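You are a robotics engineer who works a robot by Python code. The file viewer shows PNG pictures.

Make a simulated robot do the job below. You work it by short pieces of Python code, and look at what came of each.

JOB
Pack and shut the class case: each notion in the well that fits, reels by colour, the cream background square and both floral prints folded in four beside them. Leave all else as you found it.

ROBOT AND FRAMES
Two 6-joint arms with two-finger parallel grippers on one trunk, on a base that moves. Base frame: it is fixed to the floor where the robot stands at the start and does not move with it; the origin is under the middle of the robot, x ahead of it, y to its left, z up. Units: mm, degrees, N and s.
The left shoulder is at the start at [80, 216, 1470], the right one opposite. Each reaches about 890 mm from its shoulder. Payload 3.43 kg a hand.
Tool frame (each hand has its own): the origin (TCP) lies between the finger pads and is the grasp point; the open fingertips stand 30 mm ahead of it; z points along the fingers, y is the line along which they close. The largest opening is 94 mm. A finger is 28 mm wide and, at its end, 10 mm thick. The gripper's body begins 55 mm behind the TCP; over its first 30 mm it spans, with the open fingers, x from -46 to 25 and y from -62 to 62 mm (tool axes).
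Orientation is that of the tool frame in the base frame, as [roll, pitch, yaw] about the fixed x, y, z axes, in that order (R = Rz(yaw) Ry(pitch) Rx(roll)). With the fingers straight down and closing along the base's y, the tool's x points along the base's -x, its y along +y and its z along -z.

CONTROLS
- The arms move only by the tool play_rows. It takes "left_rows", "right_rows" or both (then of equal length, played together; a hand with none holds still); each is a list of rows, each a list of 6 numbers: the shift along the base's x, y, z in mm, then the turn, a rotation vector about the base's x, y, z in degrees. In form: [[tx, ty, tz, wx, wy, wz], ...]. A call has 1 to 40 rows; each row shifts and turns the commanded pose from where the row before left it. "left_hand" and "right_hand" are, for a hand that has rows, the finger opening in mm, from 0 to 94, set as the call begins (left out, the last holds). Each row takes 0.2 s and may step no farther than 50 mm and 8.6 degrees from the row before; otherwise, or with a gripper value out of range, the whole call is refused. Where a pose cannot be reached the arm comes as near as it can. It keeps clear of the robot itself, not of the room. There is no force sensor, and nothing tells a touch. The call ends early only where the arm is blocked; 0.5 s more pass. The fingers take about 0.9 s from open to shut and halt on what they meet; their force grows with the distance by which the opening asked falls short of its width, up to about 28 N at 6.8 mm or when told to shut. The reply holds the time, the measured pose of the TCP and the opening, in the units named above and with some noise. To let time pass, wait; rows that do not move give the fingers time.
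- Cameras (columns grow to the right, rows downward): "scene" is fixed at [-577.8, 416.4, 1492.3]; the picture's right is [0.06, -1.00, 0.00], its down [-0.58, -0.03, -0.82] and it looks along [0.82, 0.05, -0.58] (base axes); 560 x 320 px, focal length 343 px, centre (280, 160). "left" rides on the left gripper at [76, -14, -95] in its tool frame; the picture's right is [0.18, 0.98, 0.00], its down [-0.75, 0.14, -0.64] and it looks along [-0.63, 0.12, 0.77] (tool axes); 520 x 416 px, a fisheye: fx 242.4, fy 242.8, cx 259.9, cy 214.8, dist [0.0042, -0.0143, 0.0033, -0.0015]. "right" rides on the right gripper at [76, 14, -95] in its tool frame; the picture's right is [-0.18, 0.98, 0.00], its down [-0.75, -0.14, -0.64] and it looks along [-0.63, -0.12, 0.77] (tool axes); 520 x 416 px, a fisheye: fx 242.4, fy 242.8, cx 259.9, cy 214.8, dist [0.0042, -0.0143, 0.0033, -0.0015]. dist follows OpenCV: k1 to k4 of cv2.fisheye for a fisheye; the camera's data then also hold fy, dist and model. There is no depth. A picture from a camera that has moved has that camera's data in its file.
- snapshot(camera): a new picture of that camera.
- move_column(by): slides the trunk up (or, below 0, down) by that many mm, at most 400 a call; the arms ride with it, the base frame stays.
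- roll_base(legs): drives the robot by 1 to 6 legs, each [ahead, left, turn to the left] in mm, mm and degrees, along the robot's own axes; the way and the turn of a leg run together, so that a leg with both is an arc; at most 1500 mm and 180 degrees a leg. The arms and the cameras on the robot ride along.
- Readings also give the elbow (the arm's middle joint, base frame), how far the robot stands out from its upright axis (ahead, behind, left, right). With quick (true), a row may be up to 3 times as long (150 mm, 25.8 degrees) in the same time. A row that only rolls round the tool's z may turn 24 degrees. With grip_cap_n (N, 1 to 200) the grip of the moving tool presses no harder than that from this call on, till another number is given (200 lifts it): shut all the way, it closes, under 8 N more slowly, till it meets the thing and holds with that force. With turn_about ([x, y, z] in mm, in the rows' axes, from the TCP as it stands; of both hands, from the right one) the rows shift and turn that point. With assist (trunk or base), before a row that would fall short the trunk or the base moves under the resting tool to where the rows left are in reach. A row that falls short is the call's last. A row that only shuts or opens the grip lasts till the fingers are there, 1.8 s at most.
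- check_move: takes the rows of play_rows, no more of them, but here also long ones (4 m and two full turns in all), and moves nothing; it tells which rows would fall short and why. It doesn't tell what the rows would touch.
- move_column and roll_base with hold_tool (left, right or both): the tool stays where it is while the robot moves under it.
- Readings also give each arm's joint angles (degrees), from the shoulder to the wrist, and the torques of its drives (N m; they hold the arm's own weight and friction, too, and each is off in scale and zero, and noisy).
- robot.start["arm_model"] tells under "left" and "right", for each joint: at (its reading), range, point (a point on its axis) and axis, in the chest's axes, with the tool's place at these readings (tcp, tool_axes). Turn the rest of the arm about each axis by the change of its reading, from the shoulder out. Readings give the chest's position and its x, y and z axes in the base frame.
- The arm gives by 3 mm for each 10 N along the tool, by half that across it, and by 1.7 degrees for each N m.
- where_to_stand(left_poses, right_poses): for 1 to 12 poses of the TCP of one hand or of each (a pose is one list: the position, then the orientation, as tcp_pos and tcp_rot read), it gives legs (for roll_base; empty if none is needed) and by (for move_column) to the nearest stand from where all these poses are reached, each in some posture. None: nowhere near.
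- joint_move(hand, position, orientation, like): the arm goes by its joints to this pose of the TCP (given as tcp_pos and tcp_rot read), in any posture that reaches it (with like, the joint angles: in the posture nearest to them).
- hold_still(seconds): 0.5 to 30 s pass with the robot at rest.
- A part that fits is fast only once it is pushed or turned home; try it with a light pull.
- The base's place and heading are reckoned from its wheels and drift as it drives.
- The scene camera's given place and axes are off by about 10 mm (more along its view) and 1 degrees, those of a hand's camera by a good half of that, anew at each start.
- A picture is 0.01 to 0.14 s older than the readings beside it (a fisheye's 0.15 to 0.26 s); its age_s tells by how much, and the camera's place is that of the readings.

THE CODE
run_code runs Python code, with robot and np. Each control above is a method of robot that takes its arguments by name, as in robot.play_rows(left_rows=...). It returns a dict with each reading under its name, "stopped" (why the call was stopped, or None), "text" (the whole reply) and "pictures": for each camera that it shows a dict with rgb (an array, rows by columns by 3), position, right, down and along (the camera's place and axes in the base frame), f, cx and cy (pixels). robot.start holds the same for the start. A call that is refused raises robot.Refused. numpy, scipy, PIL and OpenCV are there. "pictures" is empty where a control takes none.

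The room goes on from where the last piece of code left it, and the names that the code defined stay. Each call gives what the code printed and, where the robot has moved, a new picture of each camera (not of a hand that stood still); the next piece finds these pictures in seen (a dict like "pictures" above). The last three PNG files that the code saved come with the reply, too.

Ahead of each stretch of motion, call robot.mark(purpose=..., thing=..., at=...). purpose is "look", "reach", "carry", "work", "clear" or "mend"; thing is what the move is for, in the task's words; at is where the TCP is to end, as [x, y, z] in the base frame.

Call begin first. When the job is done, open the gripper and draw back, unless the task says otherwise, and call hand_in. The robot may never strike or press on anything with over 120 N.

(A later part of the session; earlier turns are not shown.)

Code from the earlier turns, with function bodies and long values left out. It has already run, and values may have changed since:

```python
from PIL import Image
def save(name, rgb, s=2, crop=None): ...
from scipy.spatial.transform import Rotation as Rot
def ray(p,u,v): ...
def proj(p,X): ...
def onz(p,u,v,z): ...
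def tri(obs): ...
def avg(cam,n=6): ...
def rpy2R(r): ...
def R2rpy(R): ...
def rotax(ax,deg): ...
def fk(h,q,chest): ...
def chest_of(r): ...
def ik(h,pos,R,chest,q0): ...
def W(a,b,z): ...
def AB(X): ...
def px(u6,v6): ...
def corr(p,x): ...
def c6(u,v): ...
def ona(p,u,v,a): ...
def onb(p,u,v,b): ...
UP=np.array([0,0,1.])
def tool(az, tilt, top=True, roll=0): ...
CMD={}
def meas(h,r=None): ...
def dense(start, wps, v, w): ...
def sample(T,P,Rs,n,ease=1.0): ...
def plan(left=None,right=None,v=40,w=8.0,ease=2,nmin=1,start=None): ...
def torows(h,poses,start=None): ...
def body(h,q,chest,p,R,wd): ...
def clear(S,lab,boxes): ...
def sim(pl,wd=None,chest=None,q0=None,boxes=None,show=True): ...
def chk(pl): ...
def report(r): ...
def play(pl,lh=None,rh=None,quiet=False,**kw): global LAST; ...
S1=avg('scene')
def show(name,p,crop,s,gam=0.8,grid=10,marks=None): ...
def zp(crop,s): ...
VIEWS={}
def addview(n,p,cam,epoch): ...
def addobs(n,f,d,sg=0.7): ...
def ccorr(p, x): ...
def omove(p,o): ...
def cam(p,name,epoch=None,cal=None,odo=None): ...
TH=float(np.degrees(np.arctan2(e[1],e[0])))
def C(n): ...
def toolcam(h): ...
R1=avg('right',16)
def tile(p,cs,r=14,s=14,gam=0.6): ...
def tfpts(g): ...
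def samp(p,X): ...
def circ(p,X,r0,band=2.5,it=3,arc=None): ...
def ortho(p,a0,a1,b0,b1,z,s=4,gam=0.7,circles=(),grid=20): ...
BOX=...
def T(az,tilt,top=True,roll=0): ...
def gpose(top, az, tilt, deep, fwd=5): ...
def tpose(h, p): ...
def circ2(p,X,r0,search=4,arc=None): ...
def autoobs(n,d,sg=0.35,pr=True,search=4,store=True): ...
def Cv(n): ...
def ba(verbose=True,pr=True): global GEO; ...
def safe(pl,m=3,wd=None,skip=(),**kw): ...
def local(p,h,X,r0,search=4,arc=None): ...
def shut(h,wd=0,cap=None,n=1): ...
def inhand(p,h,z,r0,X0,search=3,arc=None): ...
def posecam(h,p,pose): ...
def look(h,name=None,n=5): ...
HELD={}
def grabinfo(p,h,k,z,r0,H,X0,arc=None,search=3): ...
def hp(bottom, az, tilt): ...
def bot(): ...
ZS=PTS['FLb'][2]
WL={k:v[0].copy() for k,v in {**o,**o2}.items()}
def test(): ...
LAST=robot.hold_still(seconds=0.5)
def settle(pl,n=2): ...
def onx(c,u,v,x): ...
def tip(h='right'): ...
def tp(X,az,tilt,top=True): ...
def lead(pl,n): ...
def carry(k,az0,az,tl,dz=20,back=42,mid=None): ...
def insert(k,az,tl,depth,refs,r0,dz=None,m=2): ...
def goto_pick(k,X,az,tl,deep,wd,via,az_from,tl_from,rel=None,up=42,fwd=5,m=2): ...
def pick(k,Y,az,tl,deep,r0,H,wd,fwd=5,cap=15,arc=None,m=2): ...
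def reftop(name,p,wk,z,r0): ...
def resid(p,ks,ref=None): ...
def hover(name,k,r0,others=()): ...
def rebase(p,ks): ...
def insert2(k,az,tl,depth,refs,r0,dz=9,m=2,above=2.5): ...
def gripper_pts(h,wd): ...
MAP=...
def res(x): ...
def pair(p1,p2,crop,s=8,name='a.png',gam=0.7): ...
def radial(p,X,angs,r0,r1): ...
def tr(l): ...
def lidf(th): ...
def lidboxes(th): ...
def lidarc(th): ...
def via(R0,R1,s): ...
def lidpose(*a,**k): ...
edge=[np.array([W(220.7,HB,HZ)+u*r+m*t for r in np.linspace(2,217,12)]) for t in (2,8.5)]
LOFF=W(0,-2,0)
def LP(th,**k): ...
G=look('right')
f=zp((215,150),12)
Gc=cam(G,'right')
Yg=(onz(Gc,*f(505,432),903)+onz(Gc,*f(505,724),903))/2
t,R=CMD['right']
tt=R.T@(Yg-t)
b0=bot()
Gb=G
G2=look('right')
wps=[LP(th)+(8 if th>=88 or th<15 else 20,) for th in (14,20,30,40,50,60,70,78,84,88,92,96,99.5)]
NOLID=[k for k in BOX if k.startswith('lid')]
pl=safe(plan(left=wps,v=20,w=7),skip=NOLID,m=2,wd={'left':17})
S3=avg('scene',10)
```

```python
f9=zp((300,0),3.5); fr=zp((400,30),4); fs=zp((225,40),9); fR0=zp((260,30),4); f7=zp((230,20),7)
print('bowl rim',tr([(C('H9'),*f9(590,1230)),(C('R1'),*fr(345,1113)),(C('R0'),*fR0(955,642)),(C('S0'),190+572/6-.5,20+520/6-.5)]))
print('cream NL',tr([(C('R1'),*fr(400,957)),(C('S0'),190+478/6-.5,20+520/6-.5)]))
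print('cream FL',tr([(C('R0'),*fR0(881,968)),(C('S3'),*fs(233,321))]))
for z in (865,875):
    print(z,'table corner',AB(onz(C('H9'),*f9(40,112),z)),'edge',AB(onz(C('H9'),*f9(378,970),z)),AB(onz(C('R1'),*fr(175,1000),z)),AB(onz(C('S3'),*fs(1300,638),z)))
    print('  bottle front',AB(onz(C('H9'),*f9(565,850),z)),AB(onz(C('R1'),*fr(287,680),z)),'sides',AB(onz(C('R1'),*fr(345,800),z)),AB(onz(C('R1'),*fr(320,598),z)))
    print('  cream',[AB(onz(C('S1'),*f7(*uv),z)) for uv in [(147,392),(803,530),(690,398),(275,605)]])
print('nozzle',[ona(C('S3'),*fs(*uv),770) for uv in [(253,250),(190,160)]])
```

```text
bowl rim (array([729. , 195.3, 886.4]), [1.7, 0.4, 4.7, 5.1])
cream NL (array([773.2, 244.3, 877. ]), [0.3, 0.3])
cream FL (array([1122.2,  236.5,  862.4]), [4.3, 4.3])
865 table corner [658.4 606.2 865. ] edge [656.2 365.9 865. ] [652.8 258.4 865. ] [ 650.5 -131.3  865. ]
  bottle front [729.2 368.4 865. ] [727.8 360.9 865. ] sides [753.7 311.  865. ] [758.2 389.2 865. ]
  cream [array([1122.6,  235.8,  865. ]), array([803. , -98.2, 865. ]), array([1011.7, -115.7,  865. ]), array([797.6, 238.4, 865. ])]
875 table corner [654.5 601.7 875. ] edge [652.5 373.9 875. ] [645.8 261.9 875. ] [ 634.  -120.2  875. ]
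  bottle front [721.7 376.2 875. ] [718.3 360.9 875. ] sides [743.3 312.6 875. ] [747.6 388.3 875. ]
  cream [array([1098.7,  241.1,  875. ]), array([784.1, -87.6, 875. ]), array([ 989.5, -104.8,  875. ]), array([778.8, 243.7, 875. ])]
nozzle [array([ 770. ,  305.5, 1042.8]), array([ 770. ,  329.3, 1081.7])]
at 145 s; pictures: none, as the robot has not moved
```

```python
lidboxes(100)
for k in MAP: WL[k]=MAP[k]+W(2,-0.3,0)
w=AB(WL['w_s2'])
wps=[hp(W(420,470,945),-6,44),hp(W(490,500,932),-13,38),hp(W(w[0]-2,w[1]-30,915),-16,34)]
pl=safe(plan(right=wps,v=42,w=6),m=2)
robot.mark(purpose='carry',thing='blue notion',at=list(hp(WL['w_s2']-UP*10,-16,34)[0]))
play(settle(pl)); H=look('right','H11'); x=resid(H,('t_red','t_teal','t_black'))
X,r,q=circ2(C('H11'),WL['w_s2']+W(x[0],x[1],0),8.4,3); print(AB(X),AB(X-WL['w_s2']),r,q)
Image.fromarray(ortho(C('H11'),410,630,450,700,877.7,circles=[(X,r)],s=4)).save('b.png'); pair(Gb,H,(215,150,305,230),gam=0.5)
```

```text
right 8 rows ik 0.0 min [ -43.    8.  130.  -33. -113. -166.] max [  -8.   15.  144.  -14. -110. -160.] {}
left ab [ 214.1  700.2 1054.9] err [ 0.7 -0.4  1.1] 0.2 deg w 16.4 q [  8.5  45.   59.6  85.6 -83.6 -65.7]
right ab [520.7 498.8 979.2] err [-0.1 -1.2 -0. ] 0.3 deg w 14.2 q [  -7.7   14.8  130.4  -13.9 -112.6 -165.7]
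t 146.8 stopped None chest z 1248.7
 cam-tool err [-0.13 -0.52 -0.94] [0.28 0.06 0.06]
 n 3 shift [2.56, -0.69] camera higher by 0.7
[527.8 537.2 877.7] [ 2.7 -0.8  0. ] 8.403499789914436 0.21588285758749404
at 147 s; pictures: scene, right, b.png, a.png
```

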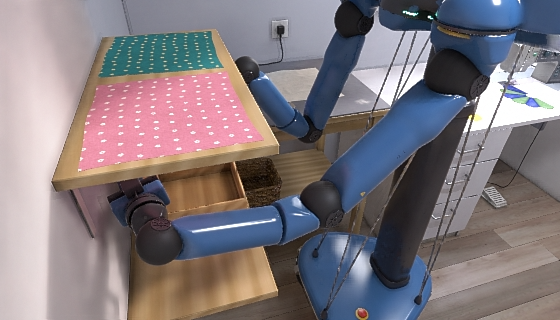

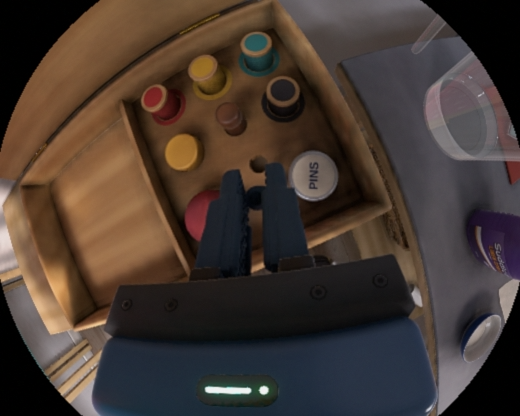

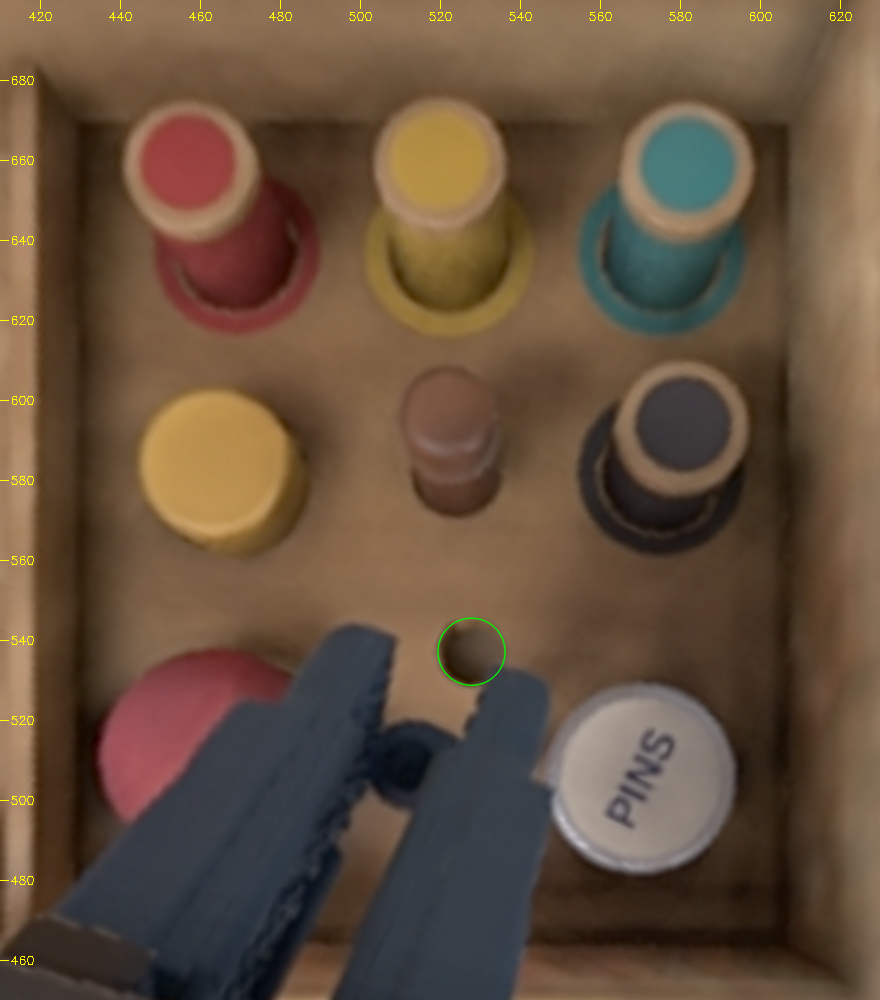

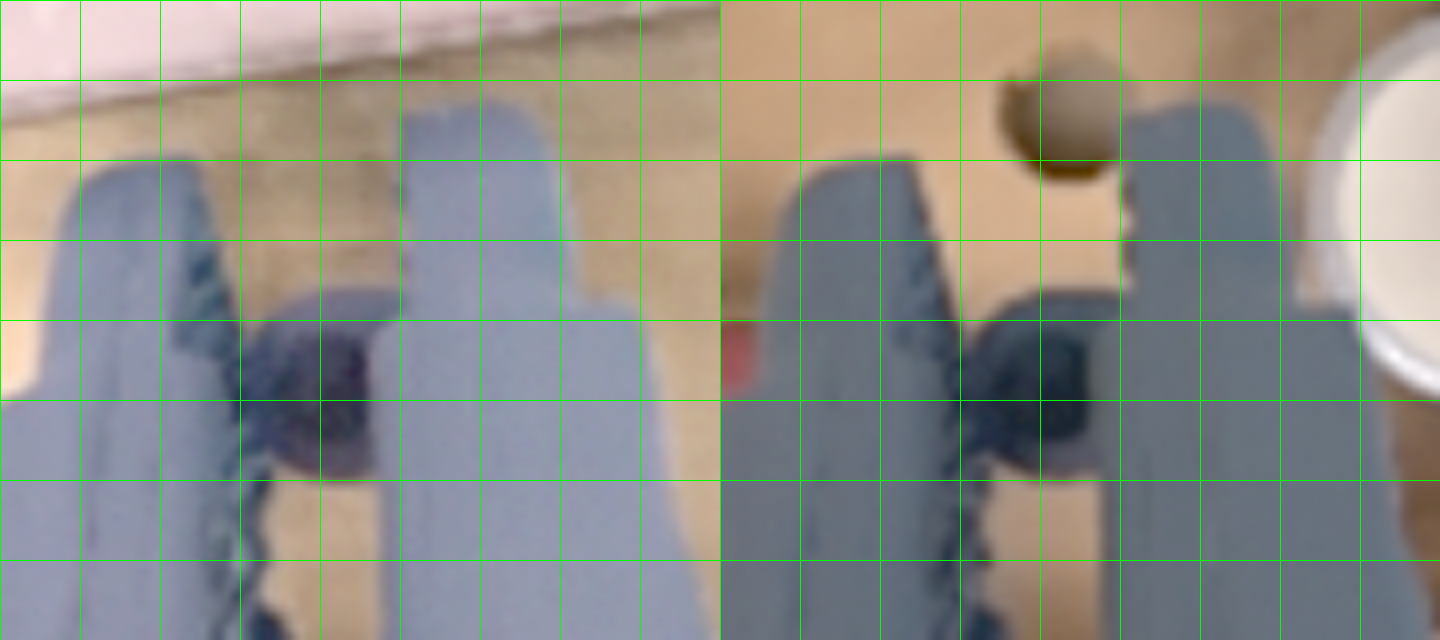

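```python
for k in MAP: WL[k]=WL[k]+W(x[0],x[1],0)
BOX['cr']=((606,612),(461,677),(860,926))
tg=WL['w_s2'].copy()
play(settle(safe(plan(right=[hp(tg+UP*20,-16,34),hp(tg+UP*6,-16,34)+(8,)],v=22,ease=1.5),m=2)),quiet=True)
H=look('right',n=3); x=resid(H,('t_red','t_teal','t_black')); assert np.abs(x[:2]).max()<2.5
tg=tg+W(x[0],x[1],0)
play(settle(safe(plan(right=[hp(tg+UP*4.5,-16,34),hp(tg-UP*7,-16,34)],v=4,ease=1),m=2)))
H=look('right'); x=resid(H,('t_red','t_teal','t_black')); pair(Gb,H,(215,150,305,230),gam=0.5)
```

```text
right 5 rows ik 0.0 min [  -8.   15.  122.  -14. -112. -166.] max [  -7.   16.  129.  -13. -105. -165.] {}
 cam-tool err [-0.66 -2.1  -0.69] [ 0.1   0.06 -0.05]
 n 3 shift [0.33, 1.33] camera higher by 0.8
right 5 rows ik 0.0 min [  -6.   14.  121.  -13. -105. -165.] max [  -6.   15.  122.  -13. -103. -164.] {}
left ab [ 214.2  700.2 1054.9] err [ 0.8 -0.5  1.1] 0.4 deg w 16.4 q [  8.5  45.   59.6  85.6 -83.6 -65.7]
right ab [527.7 529.3 934.1] err [ 2.1 -1.4 -0.8] 0.1 deg w 14.2 q [  -6.5   13.4  121.7  -12.5 -102.7 -164.1]
t 149.8 stopped None chest z 1248.7
 cam-tool err [-0.62 -0.76  0.69] [ 0.07 -0.01  0.01]
 n 3 shift [0.39, 0.77] camera higher by 0.3
at 150 s; pictures: scene, right, a.png
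```

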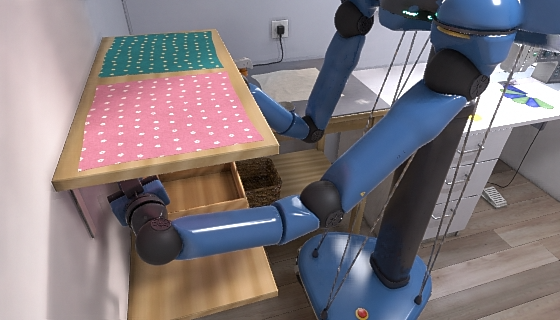

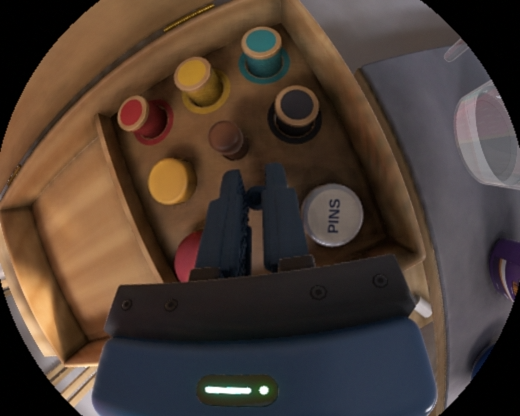

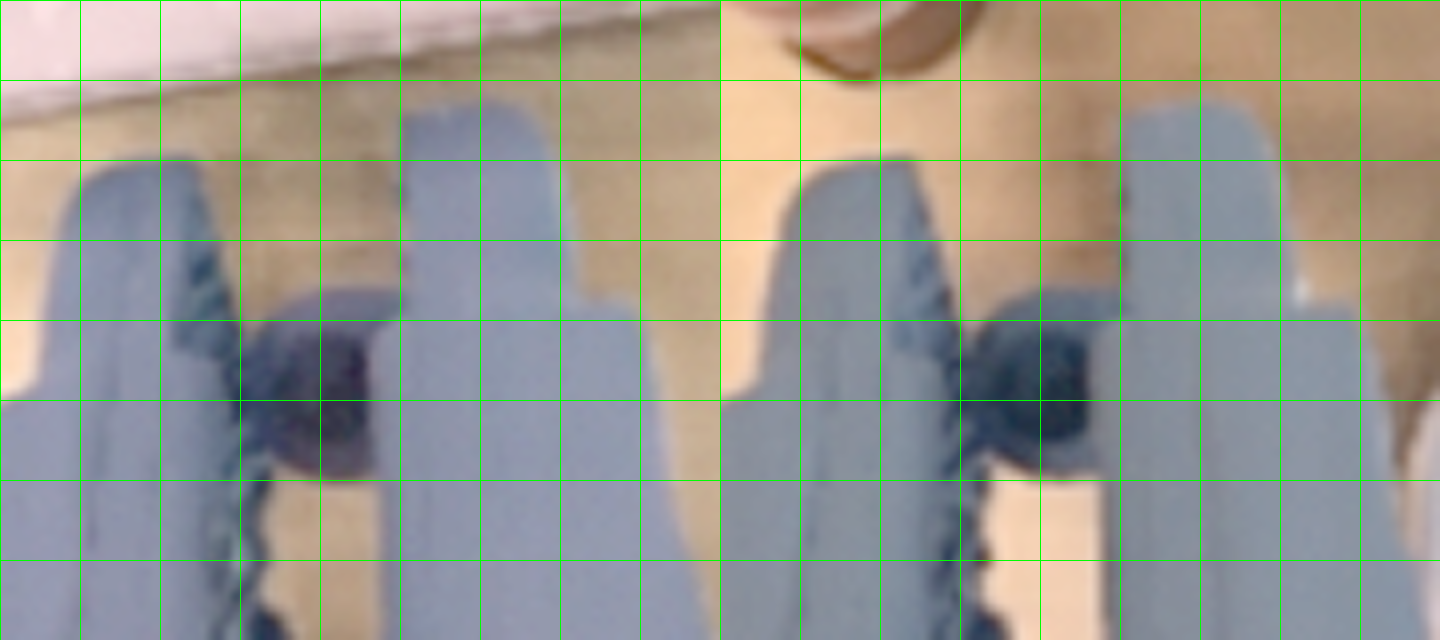

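```python
t0=tip(); NOLID=[k for k in BOX if k.startswith('lid')]
right=[tp(t0+UP*36,-16,36)]; left=[LP(99.5,back=25),(LP(99.5,back=60)[0]+W(0,-6,0),LP(99.5)[1])]
pl=safe(plan(left=left,right=right,v=22),skip=NOLID,m=2,wd={'left':24,'right':24})
robot.mark(purpose='clear',thing='blue notion and case lid',at=list(right[0][0]))
play({h:[CMD[h]] for h in CMD},lh=23,rh=24,quiet=True); play(pl,quiet=True)
H=look('right','H12')
robot.mark(purpose='reach',thing='cream background square',at=list(W(1100,225,900)))
LAST=robot.move_column(by=80,hold_tool='both'); report(LAST)
Image.fromarray(ortho(C('H12'),410,630,450,700,877.7,s=4)).save('b.png')
def sweep(p0,p1,a0,a1,top=False,n=8,mid=None):
    # tip path with heading, tilt and roll blended
    out=[]
    for s in np.linspace(0,1,n+1)[1:]:
        a=np.array(a0)*(1-s)+np.array(a1)*s; R=T(a[0],a[1],top,a[2]); X=p0*(1-s)+p1*s
        if mid is not None: X=X+4*s*(1-s)*mid
        out.append((X-30*R[:,2],R))
    return out
def angs(h,top=False):
    R=CMD[h][1]; z=AB(R[:,2]); az=np.degrees(np.arctan2(z[1],z[0]))-90; tl=np.degrees(np.arccos(-z[2]))
    return np.array([az,tl,np.degrees(Rot.from_matrix(T(az,tl,top).T@R).as_rotvec())[2]])
print(angs('left'),angs('right',True))
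left=sweep(tip('left'),W(167,362,925),angs('left'),[0,28,-90],mid=W(-20,-35,55))
right=sweep(tip('right'),W(447,362,925),angs('right',True),[0,28,90],top=True,mid=W(0,-25,25))
pl=plan(left=left,right=right,v=42,w=7.5); safe(pl,m=3,wd={'left':40,'right':40}); sim(pl); chk(pl)
```

```text
left 5 rows ik 0.0 min [  9.  43.  59.  86. -90. -66.] max [ 14.  45.  63.  87. -84. -64.] {'wall': (6, 'grip', 0)}
right 5 rows ik 0.0 min [  -7.   14.  122.  -14. -107. -165.] max [  -6.   17.  125.  -13. -103. -164.] {}
 cam-tool err [-0.82 -0.84  0.16] [-0.12  0.11  0.13]
left ab [ 155.2  678.2 1057.6] err [-0.5 -0.4  1.2] 0.3 deg w 22.3 q [ 14.4  41.9  51.5  87.4 -88.7 -77.3]
right ab [526.  528.9 970.3] err [ 0.6 -1.   0. ] 0.1 deg w 24.5 q [  -6.8    8.1  118.6  -12.9  -92.9 -162.1]
t 153.9 stopped None chest z 1329.5
[-74.5  87.4  -9.2] [-16.  36.  -0.]
left 22 rows ik 3.5 min [ -17.  -17.   56.   -8. -100.  -74.] max [ 18.  39. 147.  86. -85. 104.] {}
Traceback (most recent call last):
  File "code70", line 25, in <module>
    pl=plan(left=left,right=right,v=42,w=7.5); safe(pl,m=3,wd={'left':40,'right':40}); sim(pl); chk(pl)
                                               ~~~~^^^^^^^^^^^^^^^^^^^^^^^^^^^^^^^^^^
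  File "code20", line 60, in safe
    assert emax<1.5,'out of reach'
           ^^^^^^^^
AssertionError: out of reach
at 154 s; pictures: scene, right, left, b.png
```

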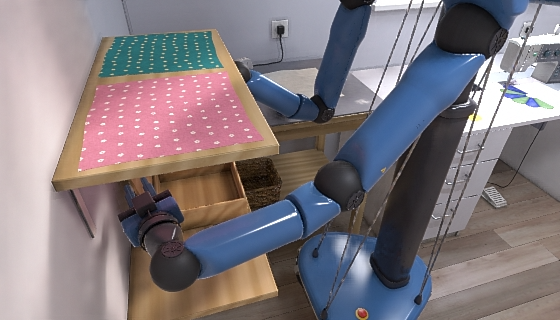

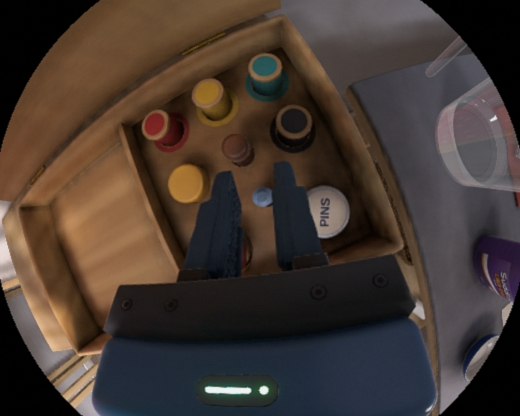

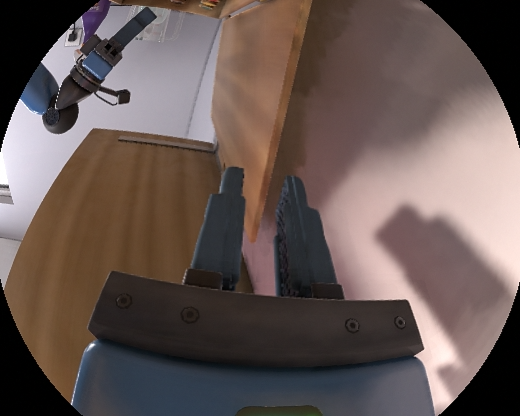

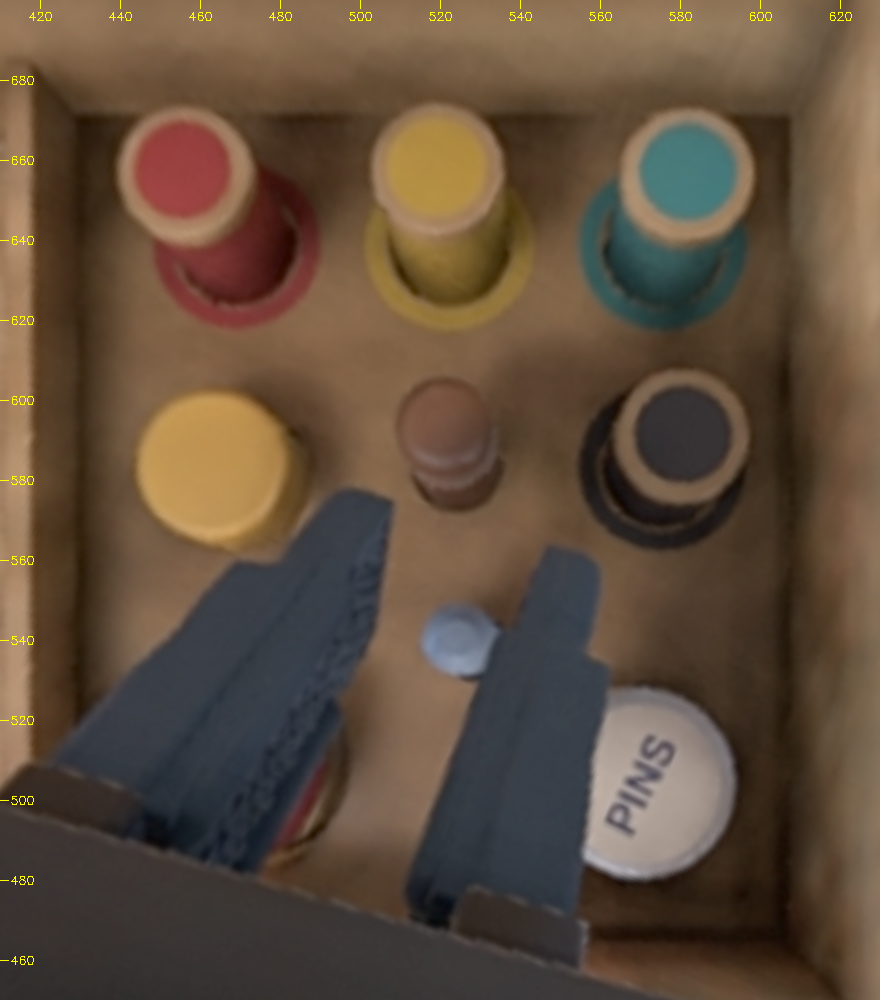

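```python
left=sweep(tip('left'),W(167,368,920),angs('left'),[0,26,-90],mid=W(-20,-5,35))
right=sweep(tip('right'),W(447,368,920),angs('right',True),[0,26,90],top=True,mid=W(0,-5,35))
pl=plan(left=left,right=right,v=42,w=7.5); sim(pl,wd={'left':40,'right':40}); chk(pl)
```

```text
left 22 rows ikerr 0.0 end [ -16.3  -14.5  141.5   -7.3 -101.9  103.4] 
   min [ -16.  -15.   56.   -7. -102.  -74.] max [ 17.  40. 143.  86. -84. 103.] maxstep 12.0 
   {'upper': (25, 'ball', 7), 'wall': (32, 'grip', 0), 'cf': (66, 'grip', 17), 'cl': (67, 'grip', 17), 'lid2': (72, 'grip', 0), 'lid3': (59, 'grip', 0), 'lid4': (49, 'grip', 0), 'lid5': (43, 'grip', 0), 'lid6': (43, 'grip', 0), 'lid7': (43, 'grip', 0), 'lid8': (44, 'grip', 0), 'lid9': (49, 'grip', 0), 'lid10': (59, 'grip', 0), 'lid11': (73, 'grip', 0)}
right 22 rows ikerr 0.0 end [ -22.7  -12.7  140.    -9.9 -102.9  -71.9] 
   min [ -23.  -13.  119.  -13. -107. -161.] max [ -7.   8. 140. -10. -93. -72.] maxstep 5.0 
   {'lower': (78, 'grip', 0), 'upper': (26, 'ball', 1), 'table': (76, 'elbow', 21), 'cf': (28, 'grip', 5), 'cr': (55, 'grip', 0), 'div': (72, 'grip', 17), 'block': (59, 'grip', 0)}
   arm-arm 133
every row is in reach
at 154 s; pictures: scene
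```

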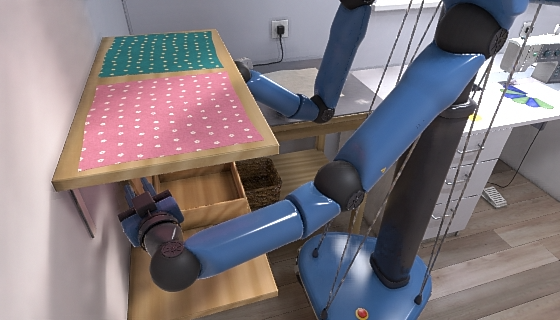

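```python
play(pl,lh=44,rh=44)
def arcleg(disp,phi):
    # disp: wanted shift in the robot's axes at the leg's start
    if abs(phi)<1e-6: return [float(disp[0]),float(disp[1]),0.]
    ph=np.radians(phi); uv=rotax([0,0,1],-phi/2)[:2,:2]@np.array(disp,float)*(ph/2)/np.sin(ph/2); return [float(uv[0]),float(uv[1]),float(phi)]
x0,y0,h0=LAST['robot x, y, heading']; print(AB([x0,y0,0]),h0-TH)
d=(W(372,45,0)-np.array([x0,y0,0])); d=rotax([0,0,1],-(h0-40))@d
legs=[[0,0,-40.],arcleg(d[:2],-(h0-TH-40))]; print(legs)
def rel_cmd():
    cp,cR=chest_of(LAST); return {h:(cR.T@(CMD[h][0]-cp),cR.T@CMD[h][1]) for h in CMD}
def drive(legs,**kw):
    global LAST
    rc=rel_cmd(); LAST=robot.roll_base(legs=legs,**kw); cp,cR=chest_of(LAST)
    for h in CMD: CMD[h]=(cR@rc[h][0]+cp,Rot.from_matrix(cR@rc[h][1]).as_matrix())
    x,y,hd=LAST['robot x, y, heading']; print('base',AB([x,y,0]),hd-TH,[l for l in LAST['text'].split('\n') if 'short' in l or 'bump' in l]); report(LAST)
drive(legs)
LAST=robot.hold_still(seconds=0.5)
TL0=look('left'); TR0=look('right'); S4=avg('scene',6)
show('a.png',TL0,(0,0,520,416),2.5,grid=20); show('b.png',TR0,(0,0,520,416),2.5,grid=20); show('c.png',S4,(200,0,480,200),5)
```

```text
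left ab [167.8 354.3 947.8] err [ 0.8 -0.6  0.8] 0.2 deg w 43.6 q [ -16.5  -14.1  141.6   -7.5 -102.4  103.6]
right ab [446.1 353.5 946.7] err [-0.9 -1.3 -0.3] 0.2 deg w 44.3 q [ -22.5  -12.9  140.3   -9.8 -102.9  -71.9]
t 158.7 stopped None chest z 1329.1
[318.7 -29.6   0. ] 89.772371236093
[[0, 0, -40.0], [82.3204521565945, 46.68787554741735, -49.772371236092994]]
base [370.8  42.7   0. ] -3.0276287639070105 []
left ab [762.3 177.4 948.8] err [ 0.3 -1.7  1.1] 0.0 deg w 43.6 q [ -16.6  -14.1  141.6   -7.5 -102.5  103.6]
right ab [ 748.3 -103.2  946.7] err [-0.3 -2.6 -1. ] 0.2 deg w 44.3 q [ -22.6  -12.9  140.4   -9.9 -103.   -71.9]
t 163.4 stopped None chest z 1329.6
 cam-tool err [ 0.29 -2.95 -0.24] [-0.01  0.11  0.04]
 cam-tool err [-0.65 -2.36 -1.67] [-0.03  0.04 -0.18]
at 164 s; pictures: scene, right, left, a.png, b.png, c.png
```

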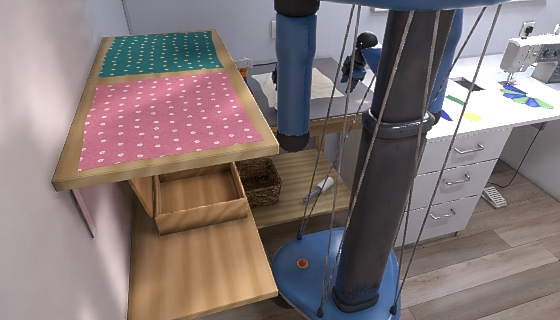

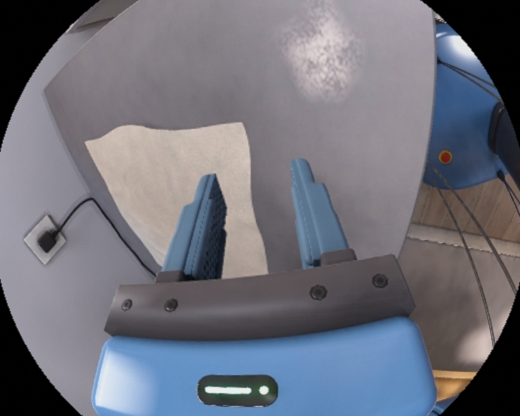

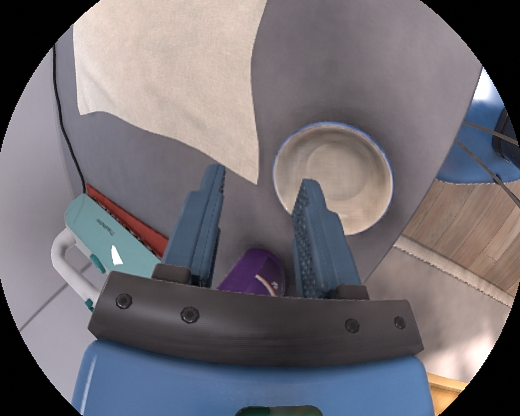

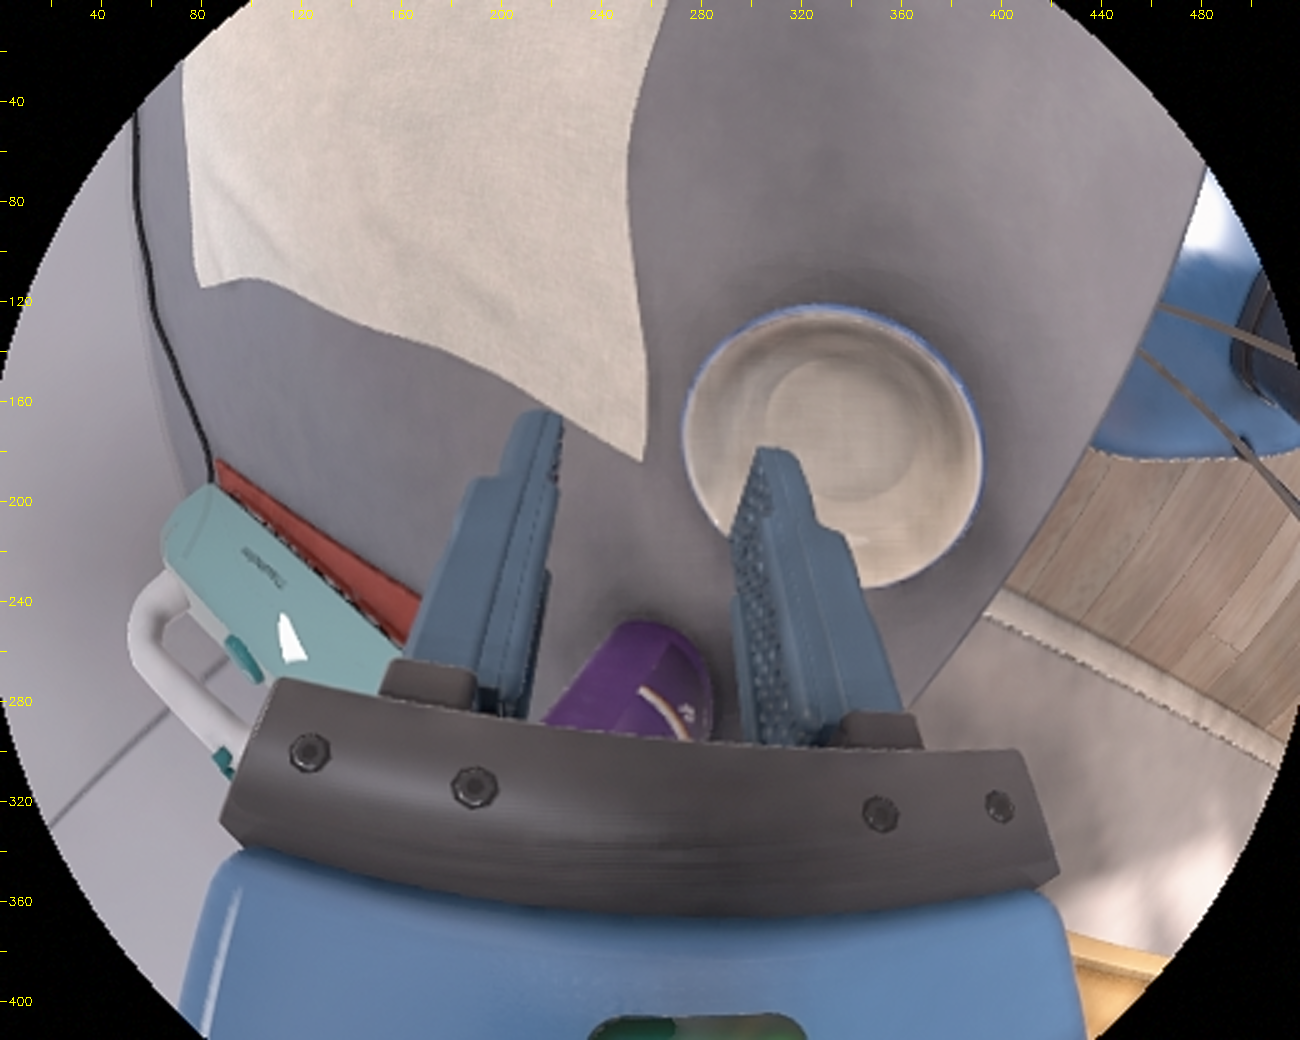

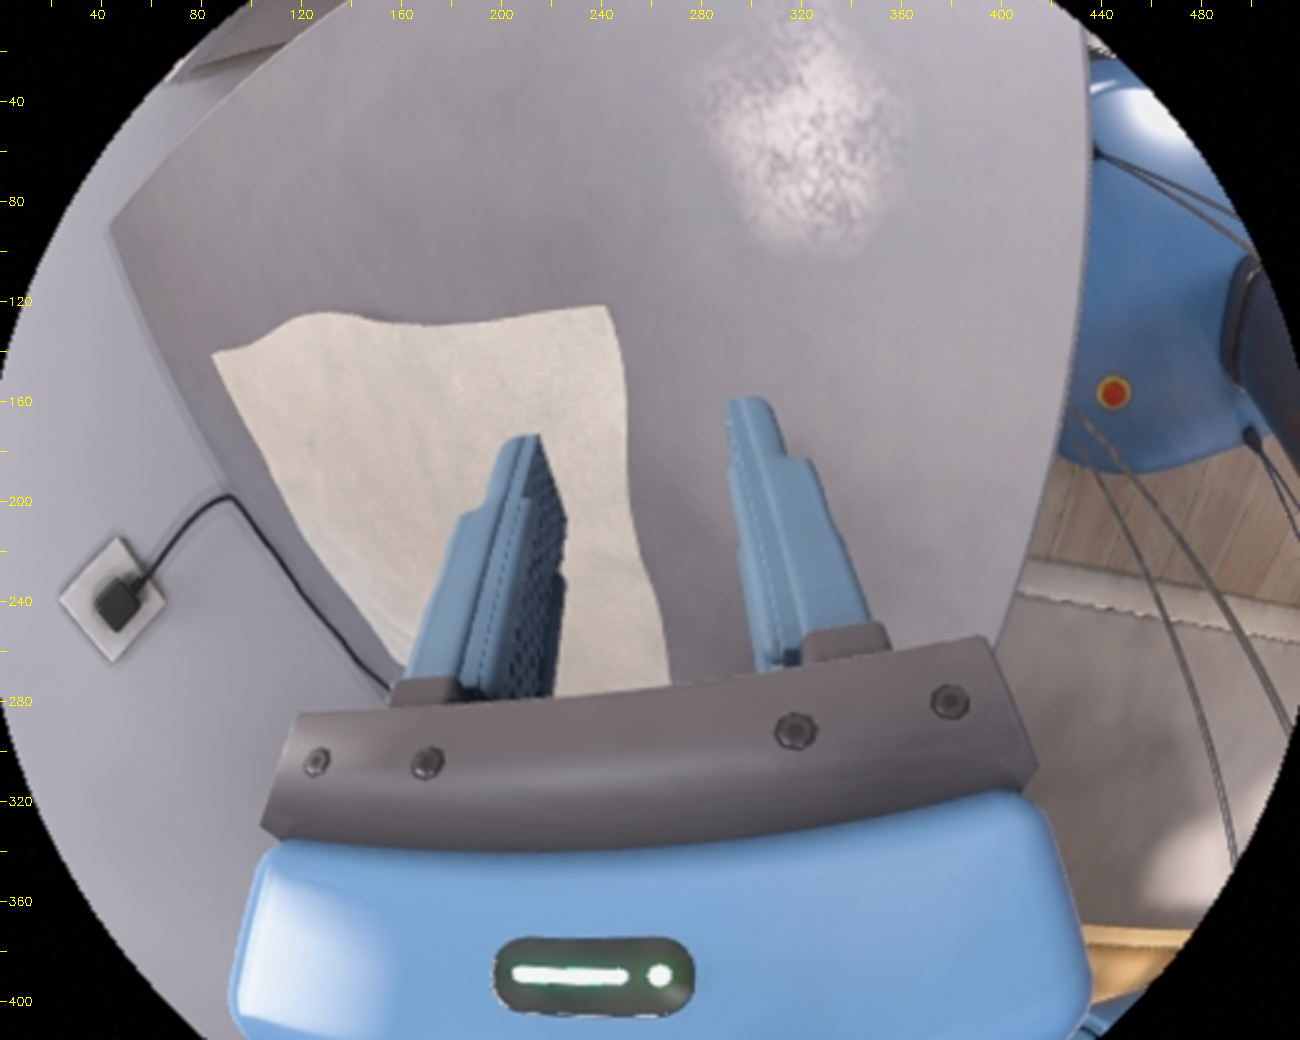

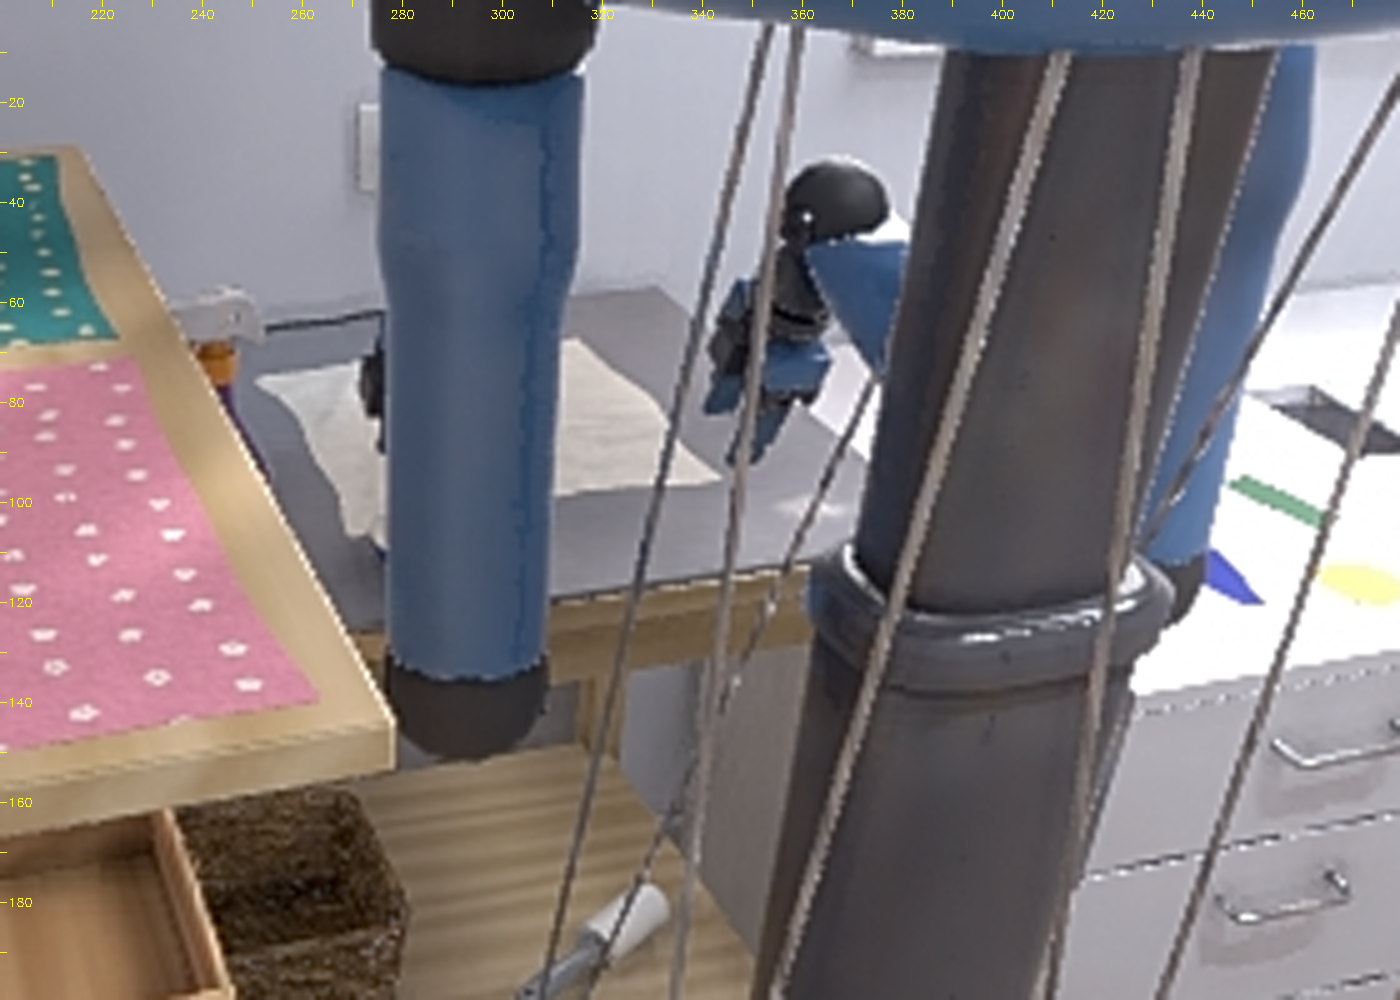

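```python
TH1=TH; cL=cam(TL0,'left'); cR_=cam(TR0,'right'); z25=zp((0,0),2.5)
for z in (860,868):
    e=[onz(cL,*z25(*uv),z) for uv in [(1207,168),(1090,447),(918,700)]]+[onz(cR_,*z25(*uv),z) for uv in [(1082,30),(1074,380),(995,640)]]
    e=np.array(e); k=np.polyfit(AB(e)[:,1],AB(e)[:,0],1); print(z,AB(e)[:,:2].round().tolist(),-np.degrees(np.arctan(k[0])))
TH=TH1-3.0
imL=ortho(cL,620,1220,-260,420,866,s=1.4,grid=50); imR=ortho(cR_,620,1220,-260,420,866,s=1.4,grid=50)
Image.fromarray(np.hstack([imL,imR])).save('a.png')
print(AB(np.array(LAST['chest position'])))
```

```text
860 [[661.0, 60.0], [666.0, 152.0], [673.0, 271.0], [649.0, -198.0], [652.0, -100.0], [662.0, 15.0]] -3.0163569213267167
868 [[665.0, 62.0], [669.0, 149.0], [676.0, 263.0], [650.0, -197.0], [654.0, -104.0], [663.0, 5.0]] -3.208588052119769
[ 370.5   63.9 1328.2]
at 164 s; pictures: a.png
```

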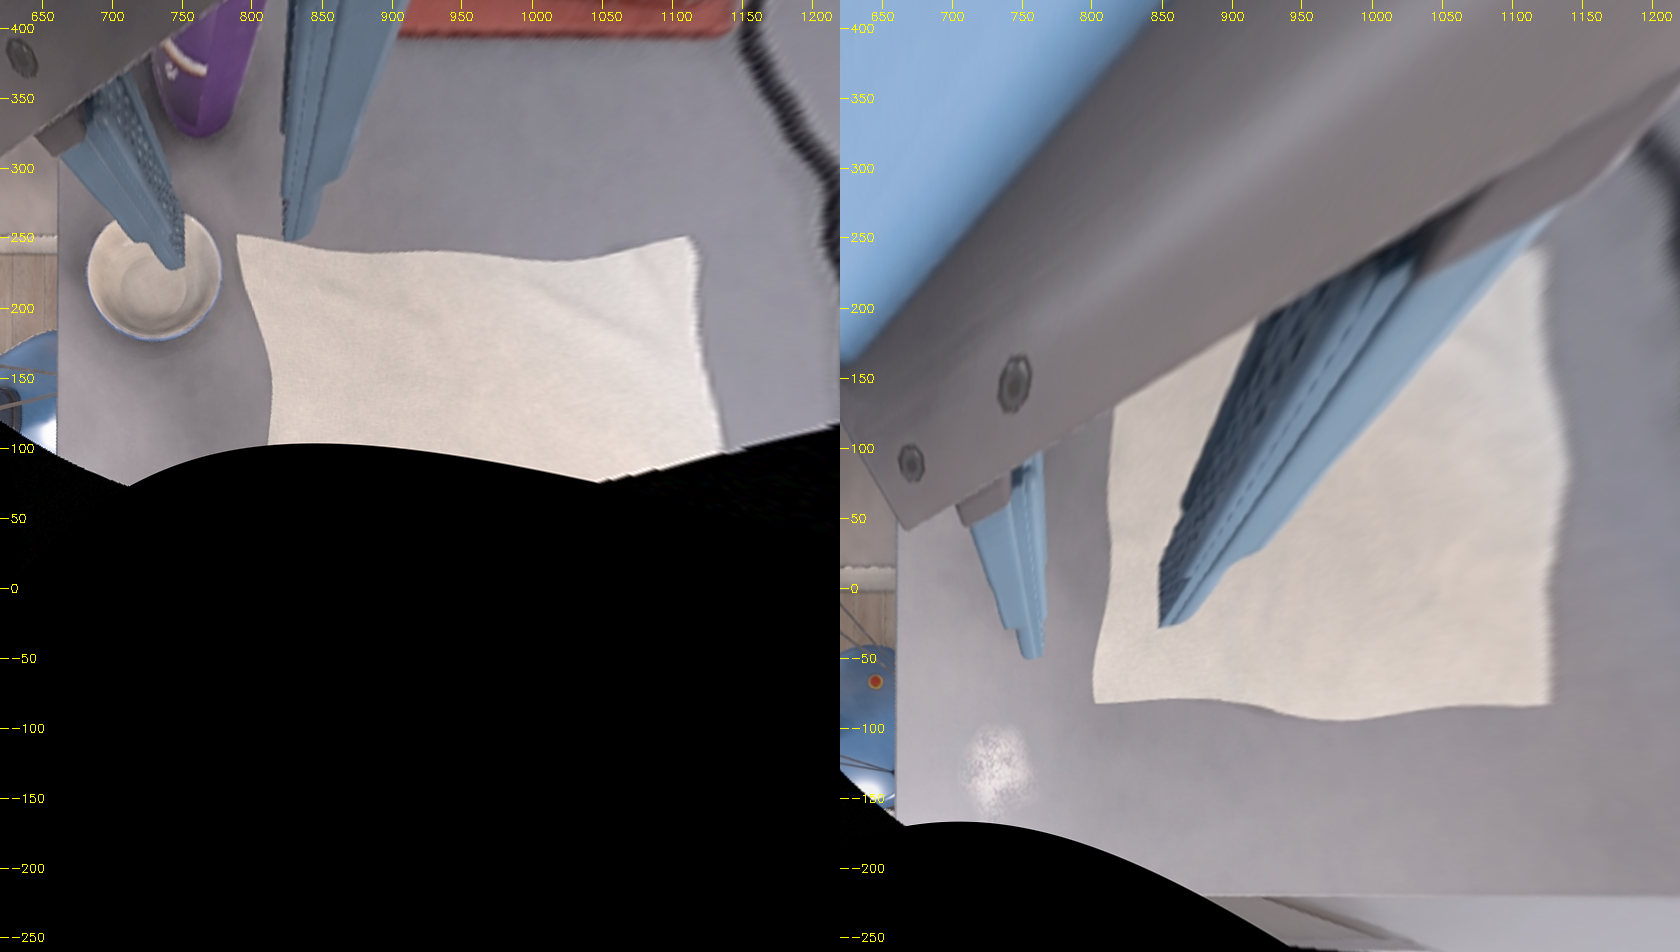

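```python
BOX_S=dict(BOX)
BOX={'table':((661,1230),(-220,620),(760,866)),'bowl':((684,778),(178,268),(866,890)),'bottle':((728,797),(322,410),(866,985)),'head':((745,780),(317,400),(985,1084)),
     'iron':((850,1145),(392,560),(866,1010)),'fwall':((1225,1400),(-900,900),(0,2400)),'upper':((-20,650),(445,760),(1200,1224)),'lower':((-20,625),(450,760),(840,930))}
def V(yaw=0,tilt=0,az=-90):
    # fingers down, camera to the robot's right at yaw 0; leaned by tilt toward room heading az (from +b, + to the left)
    R=T(-90,0,False,-90); ax=W(-np.cos(np.radians(az)),-np.sin(np.radians(az)),0)
    return rotax(ax,-tilt)@rotax(UP,yaw)@R
print(AB(V(0,26)[:,2]),AB(V()[:,0]),AB(CMD['left'][1][:,2]),AB(CMD['left'][1][:,0]))
def vp(X,R): return np.asarray(X,float)-30*R[:,2],R
left=[vp(W(900,225,935),V(0,14)),vp(W(1101,237,905),V())]; right=[vp(W(900,-68,935),V(0,14)),vp(W(1113,-69,905),V())]
pl=plan(left=left,right=right,v=42,w=7); sim(pl); chk(pl)
```

```text
[ 0.4  0.  -0.9] [-0. -1.  0.] [ 0.4  0.  -0.9] [ 0. -1. -0.]
left 11 rows ikerr 2.2 end [ -3.8  61.5  26.4   0.  -88.   93.7] 
   min [ -15.  -12.   26.   -7. -115.   94.] max [ -4.  62. 140.   0. -88. 102.] maxstep 20.0 
   {'table': (39, 'grip', 10), 'bowl': (19, 'grip', 0), 'bottle': (37, 'elbow', 6), 'head': (11, 'elbow', 7), 'fwall': (72, 'grip', 10)}
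right 11 rows ikerr 8.2 end [ -7.1  68.3  12.5   0.  -79.9 -82.9] 
   min [ -22.  -10.   12.   -9. -115.  -83.] max [ -7.  68. 139.   0. -80. -73.] maxstep 29.0 
   {'table': (39, 'grip', 10), 'fwall': (60, 'grip', 10)}
   arm-arm 134
right hand would fall short: row 11 (row 11: the arm is stretched; short by 8.0 mm and 0.0 degrees; the last pose is in reach with the trunk moved by -50.0 mm; with assist the robot looks for a place from which the rows are in reach)
at 164 s; pictures: scene
```

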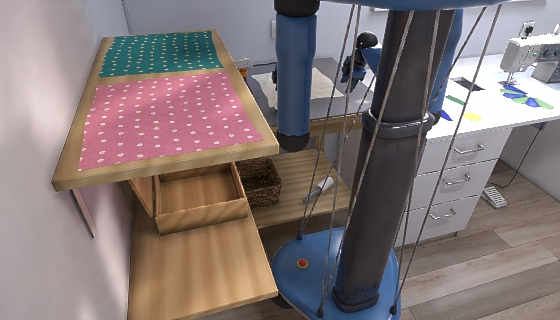

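```python
robot.mark(purpose='reach',thing='cream background square',at=list(W(1101,237,896)))
drive([[35.,-25.,0.]])
left=[vp(W(930,225,925),V(0,16)),vp(W(1040,233,915),V(0,7)),vp(W(1101,237,905),V())]; right=[vp(W(930,-78,925),V(0,16)),vp(W(1050,-71,915),V(0,7)),vp(W(1113,-69,905),V())]
pl=safe(plan(left=left,right=right,v=42,w=7),m=12); play(settle(pl),lh=40,rh=40)
TL1=look('left'); TR1=look('right')
imL=ortho(cam(TL1,'left'),1000,1200,150,330,866,s=4); imR=ortho(cam(TR1,'right'),1000,1200,-160,20,866,s=4)
Image.fromarray(np.hstack([imL,imR])).save('a.png')
```

```text
base [406.5  40.6   0. ] -0.1276287639070084 []
left ab [788.2 190.3 948.4] err [ 0.4 -2.6 -0.8] 0.1 deg w 43.6 q [ -16.6  -14.1  141.6   -7.5 -102.5  103.6]
right ab [788.2 -89.  946.7] err [-1.  -1.9 -2.3] 0.0 deg w 44.3 q [ -22.6  -12.9  140.4   -9.9 -103.   -71.9]
t 165.4 stopped None chest z 1329.9
left 10 rows ik 0.0 min [ -15.  -12.   52.   -7. -113.   92.] max [  -2.   48.  141.    0. -101.  102.] {}
right 10 rows ik 0.0 min [ -22.  -10.   41.   -9. -112.  -80.] max [-10.  54. 139.  -0. -95. -73.] {}
left ab [1100.4  236.9  933.9] err [-0.6 -0.1 -1.1] 0.1 deg w 39.5 q [  -1.7   48.6   51.9   -0.1 -100.6   91.7]
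right ab [1111.8  -71.   932.5] err [-1.2 -2.  -2.5] 0.0 deg w 40.1 q [ -9.6  54.2  40.7   0.  -95.  -80.3]
t 168.1 stopped None chest z 1327.8
 cam-tool err [-0.07 -2.07 -1.52] [0.06 0.03 0.02]
 cam-tool err [-2.33 -0.53 -2.79] [0.08 0.   0.02]
at 168 s; pictures: scene, right, left, a.png
```

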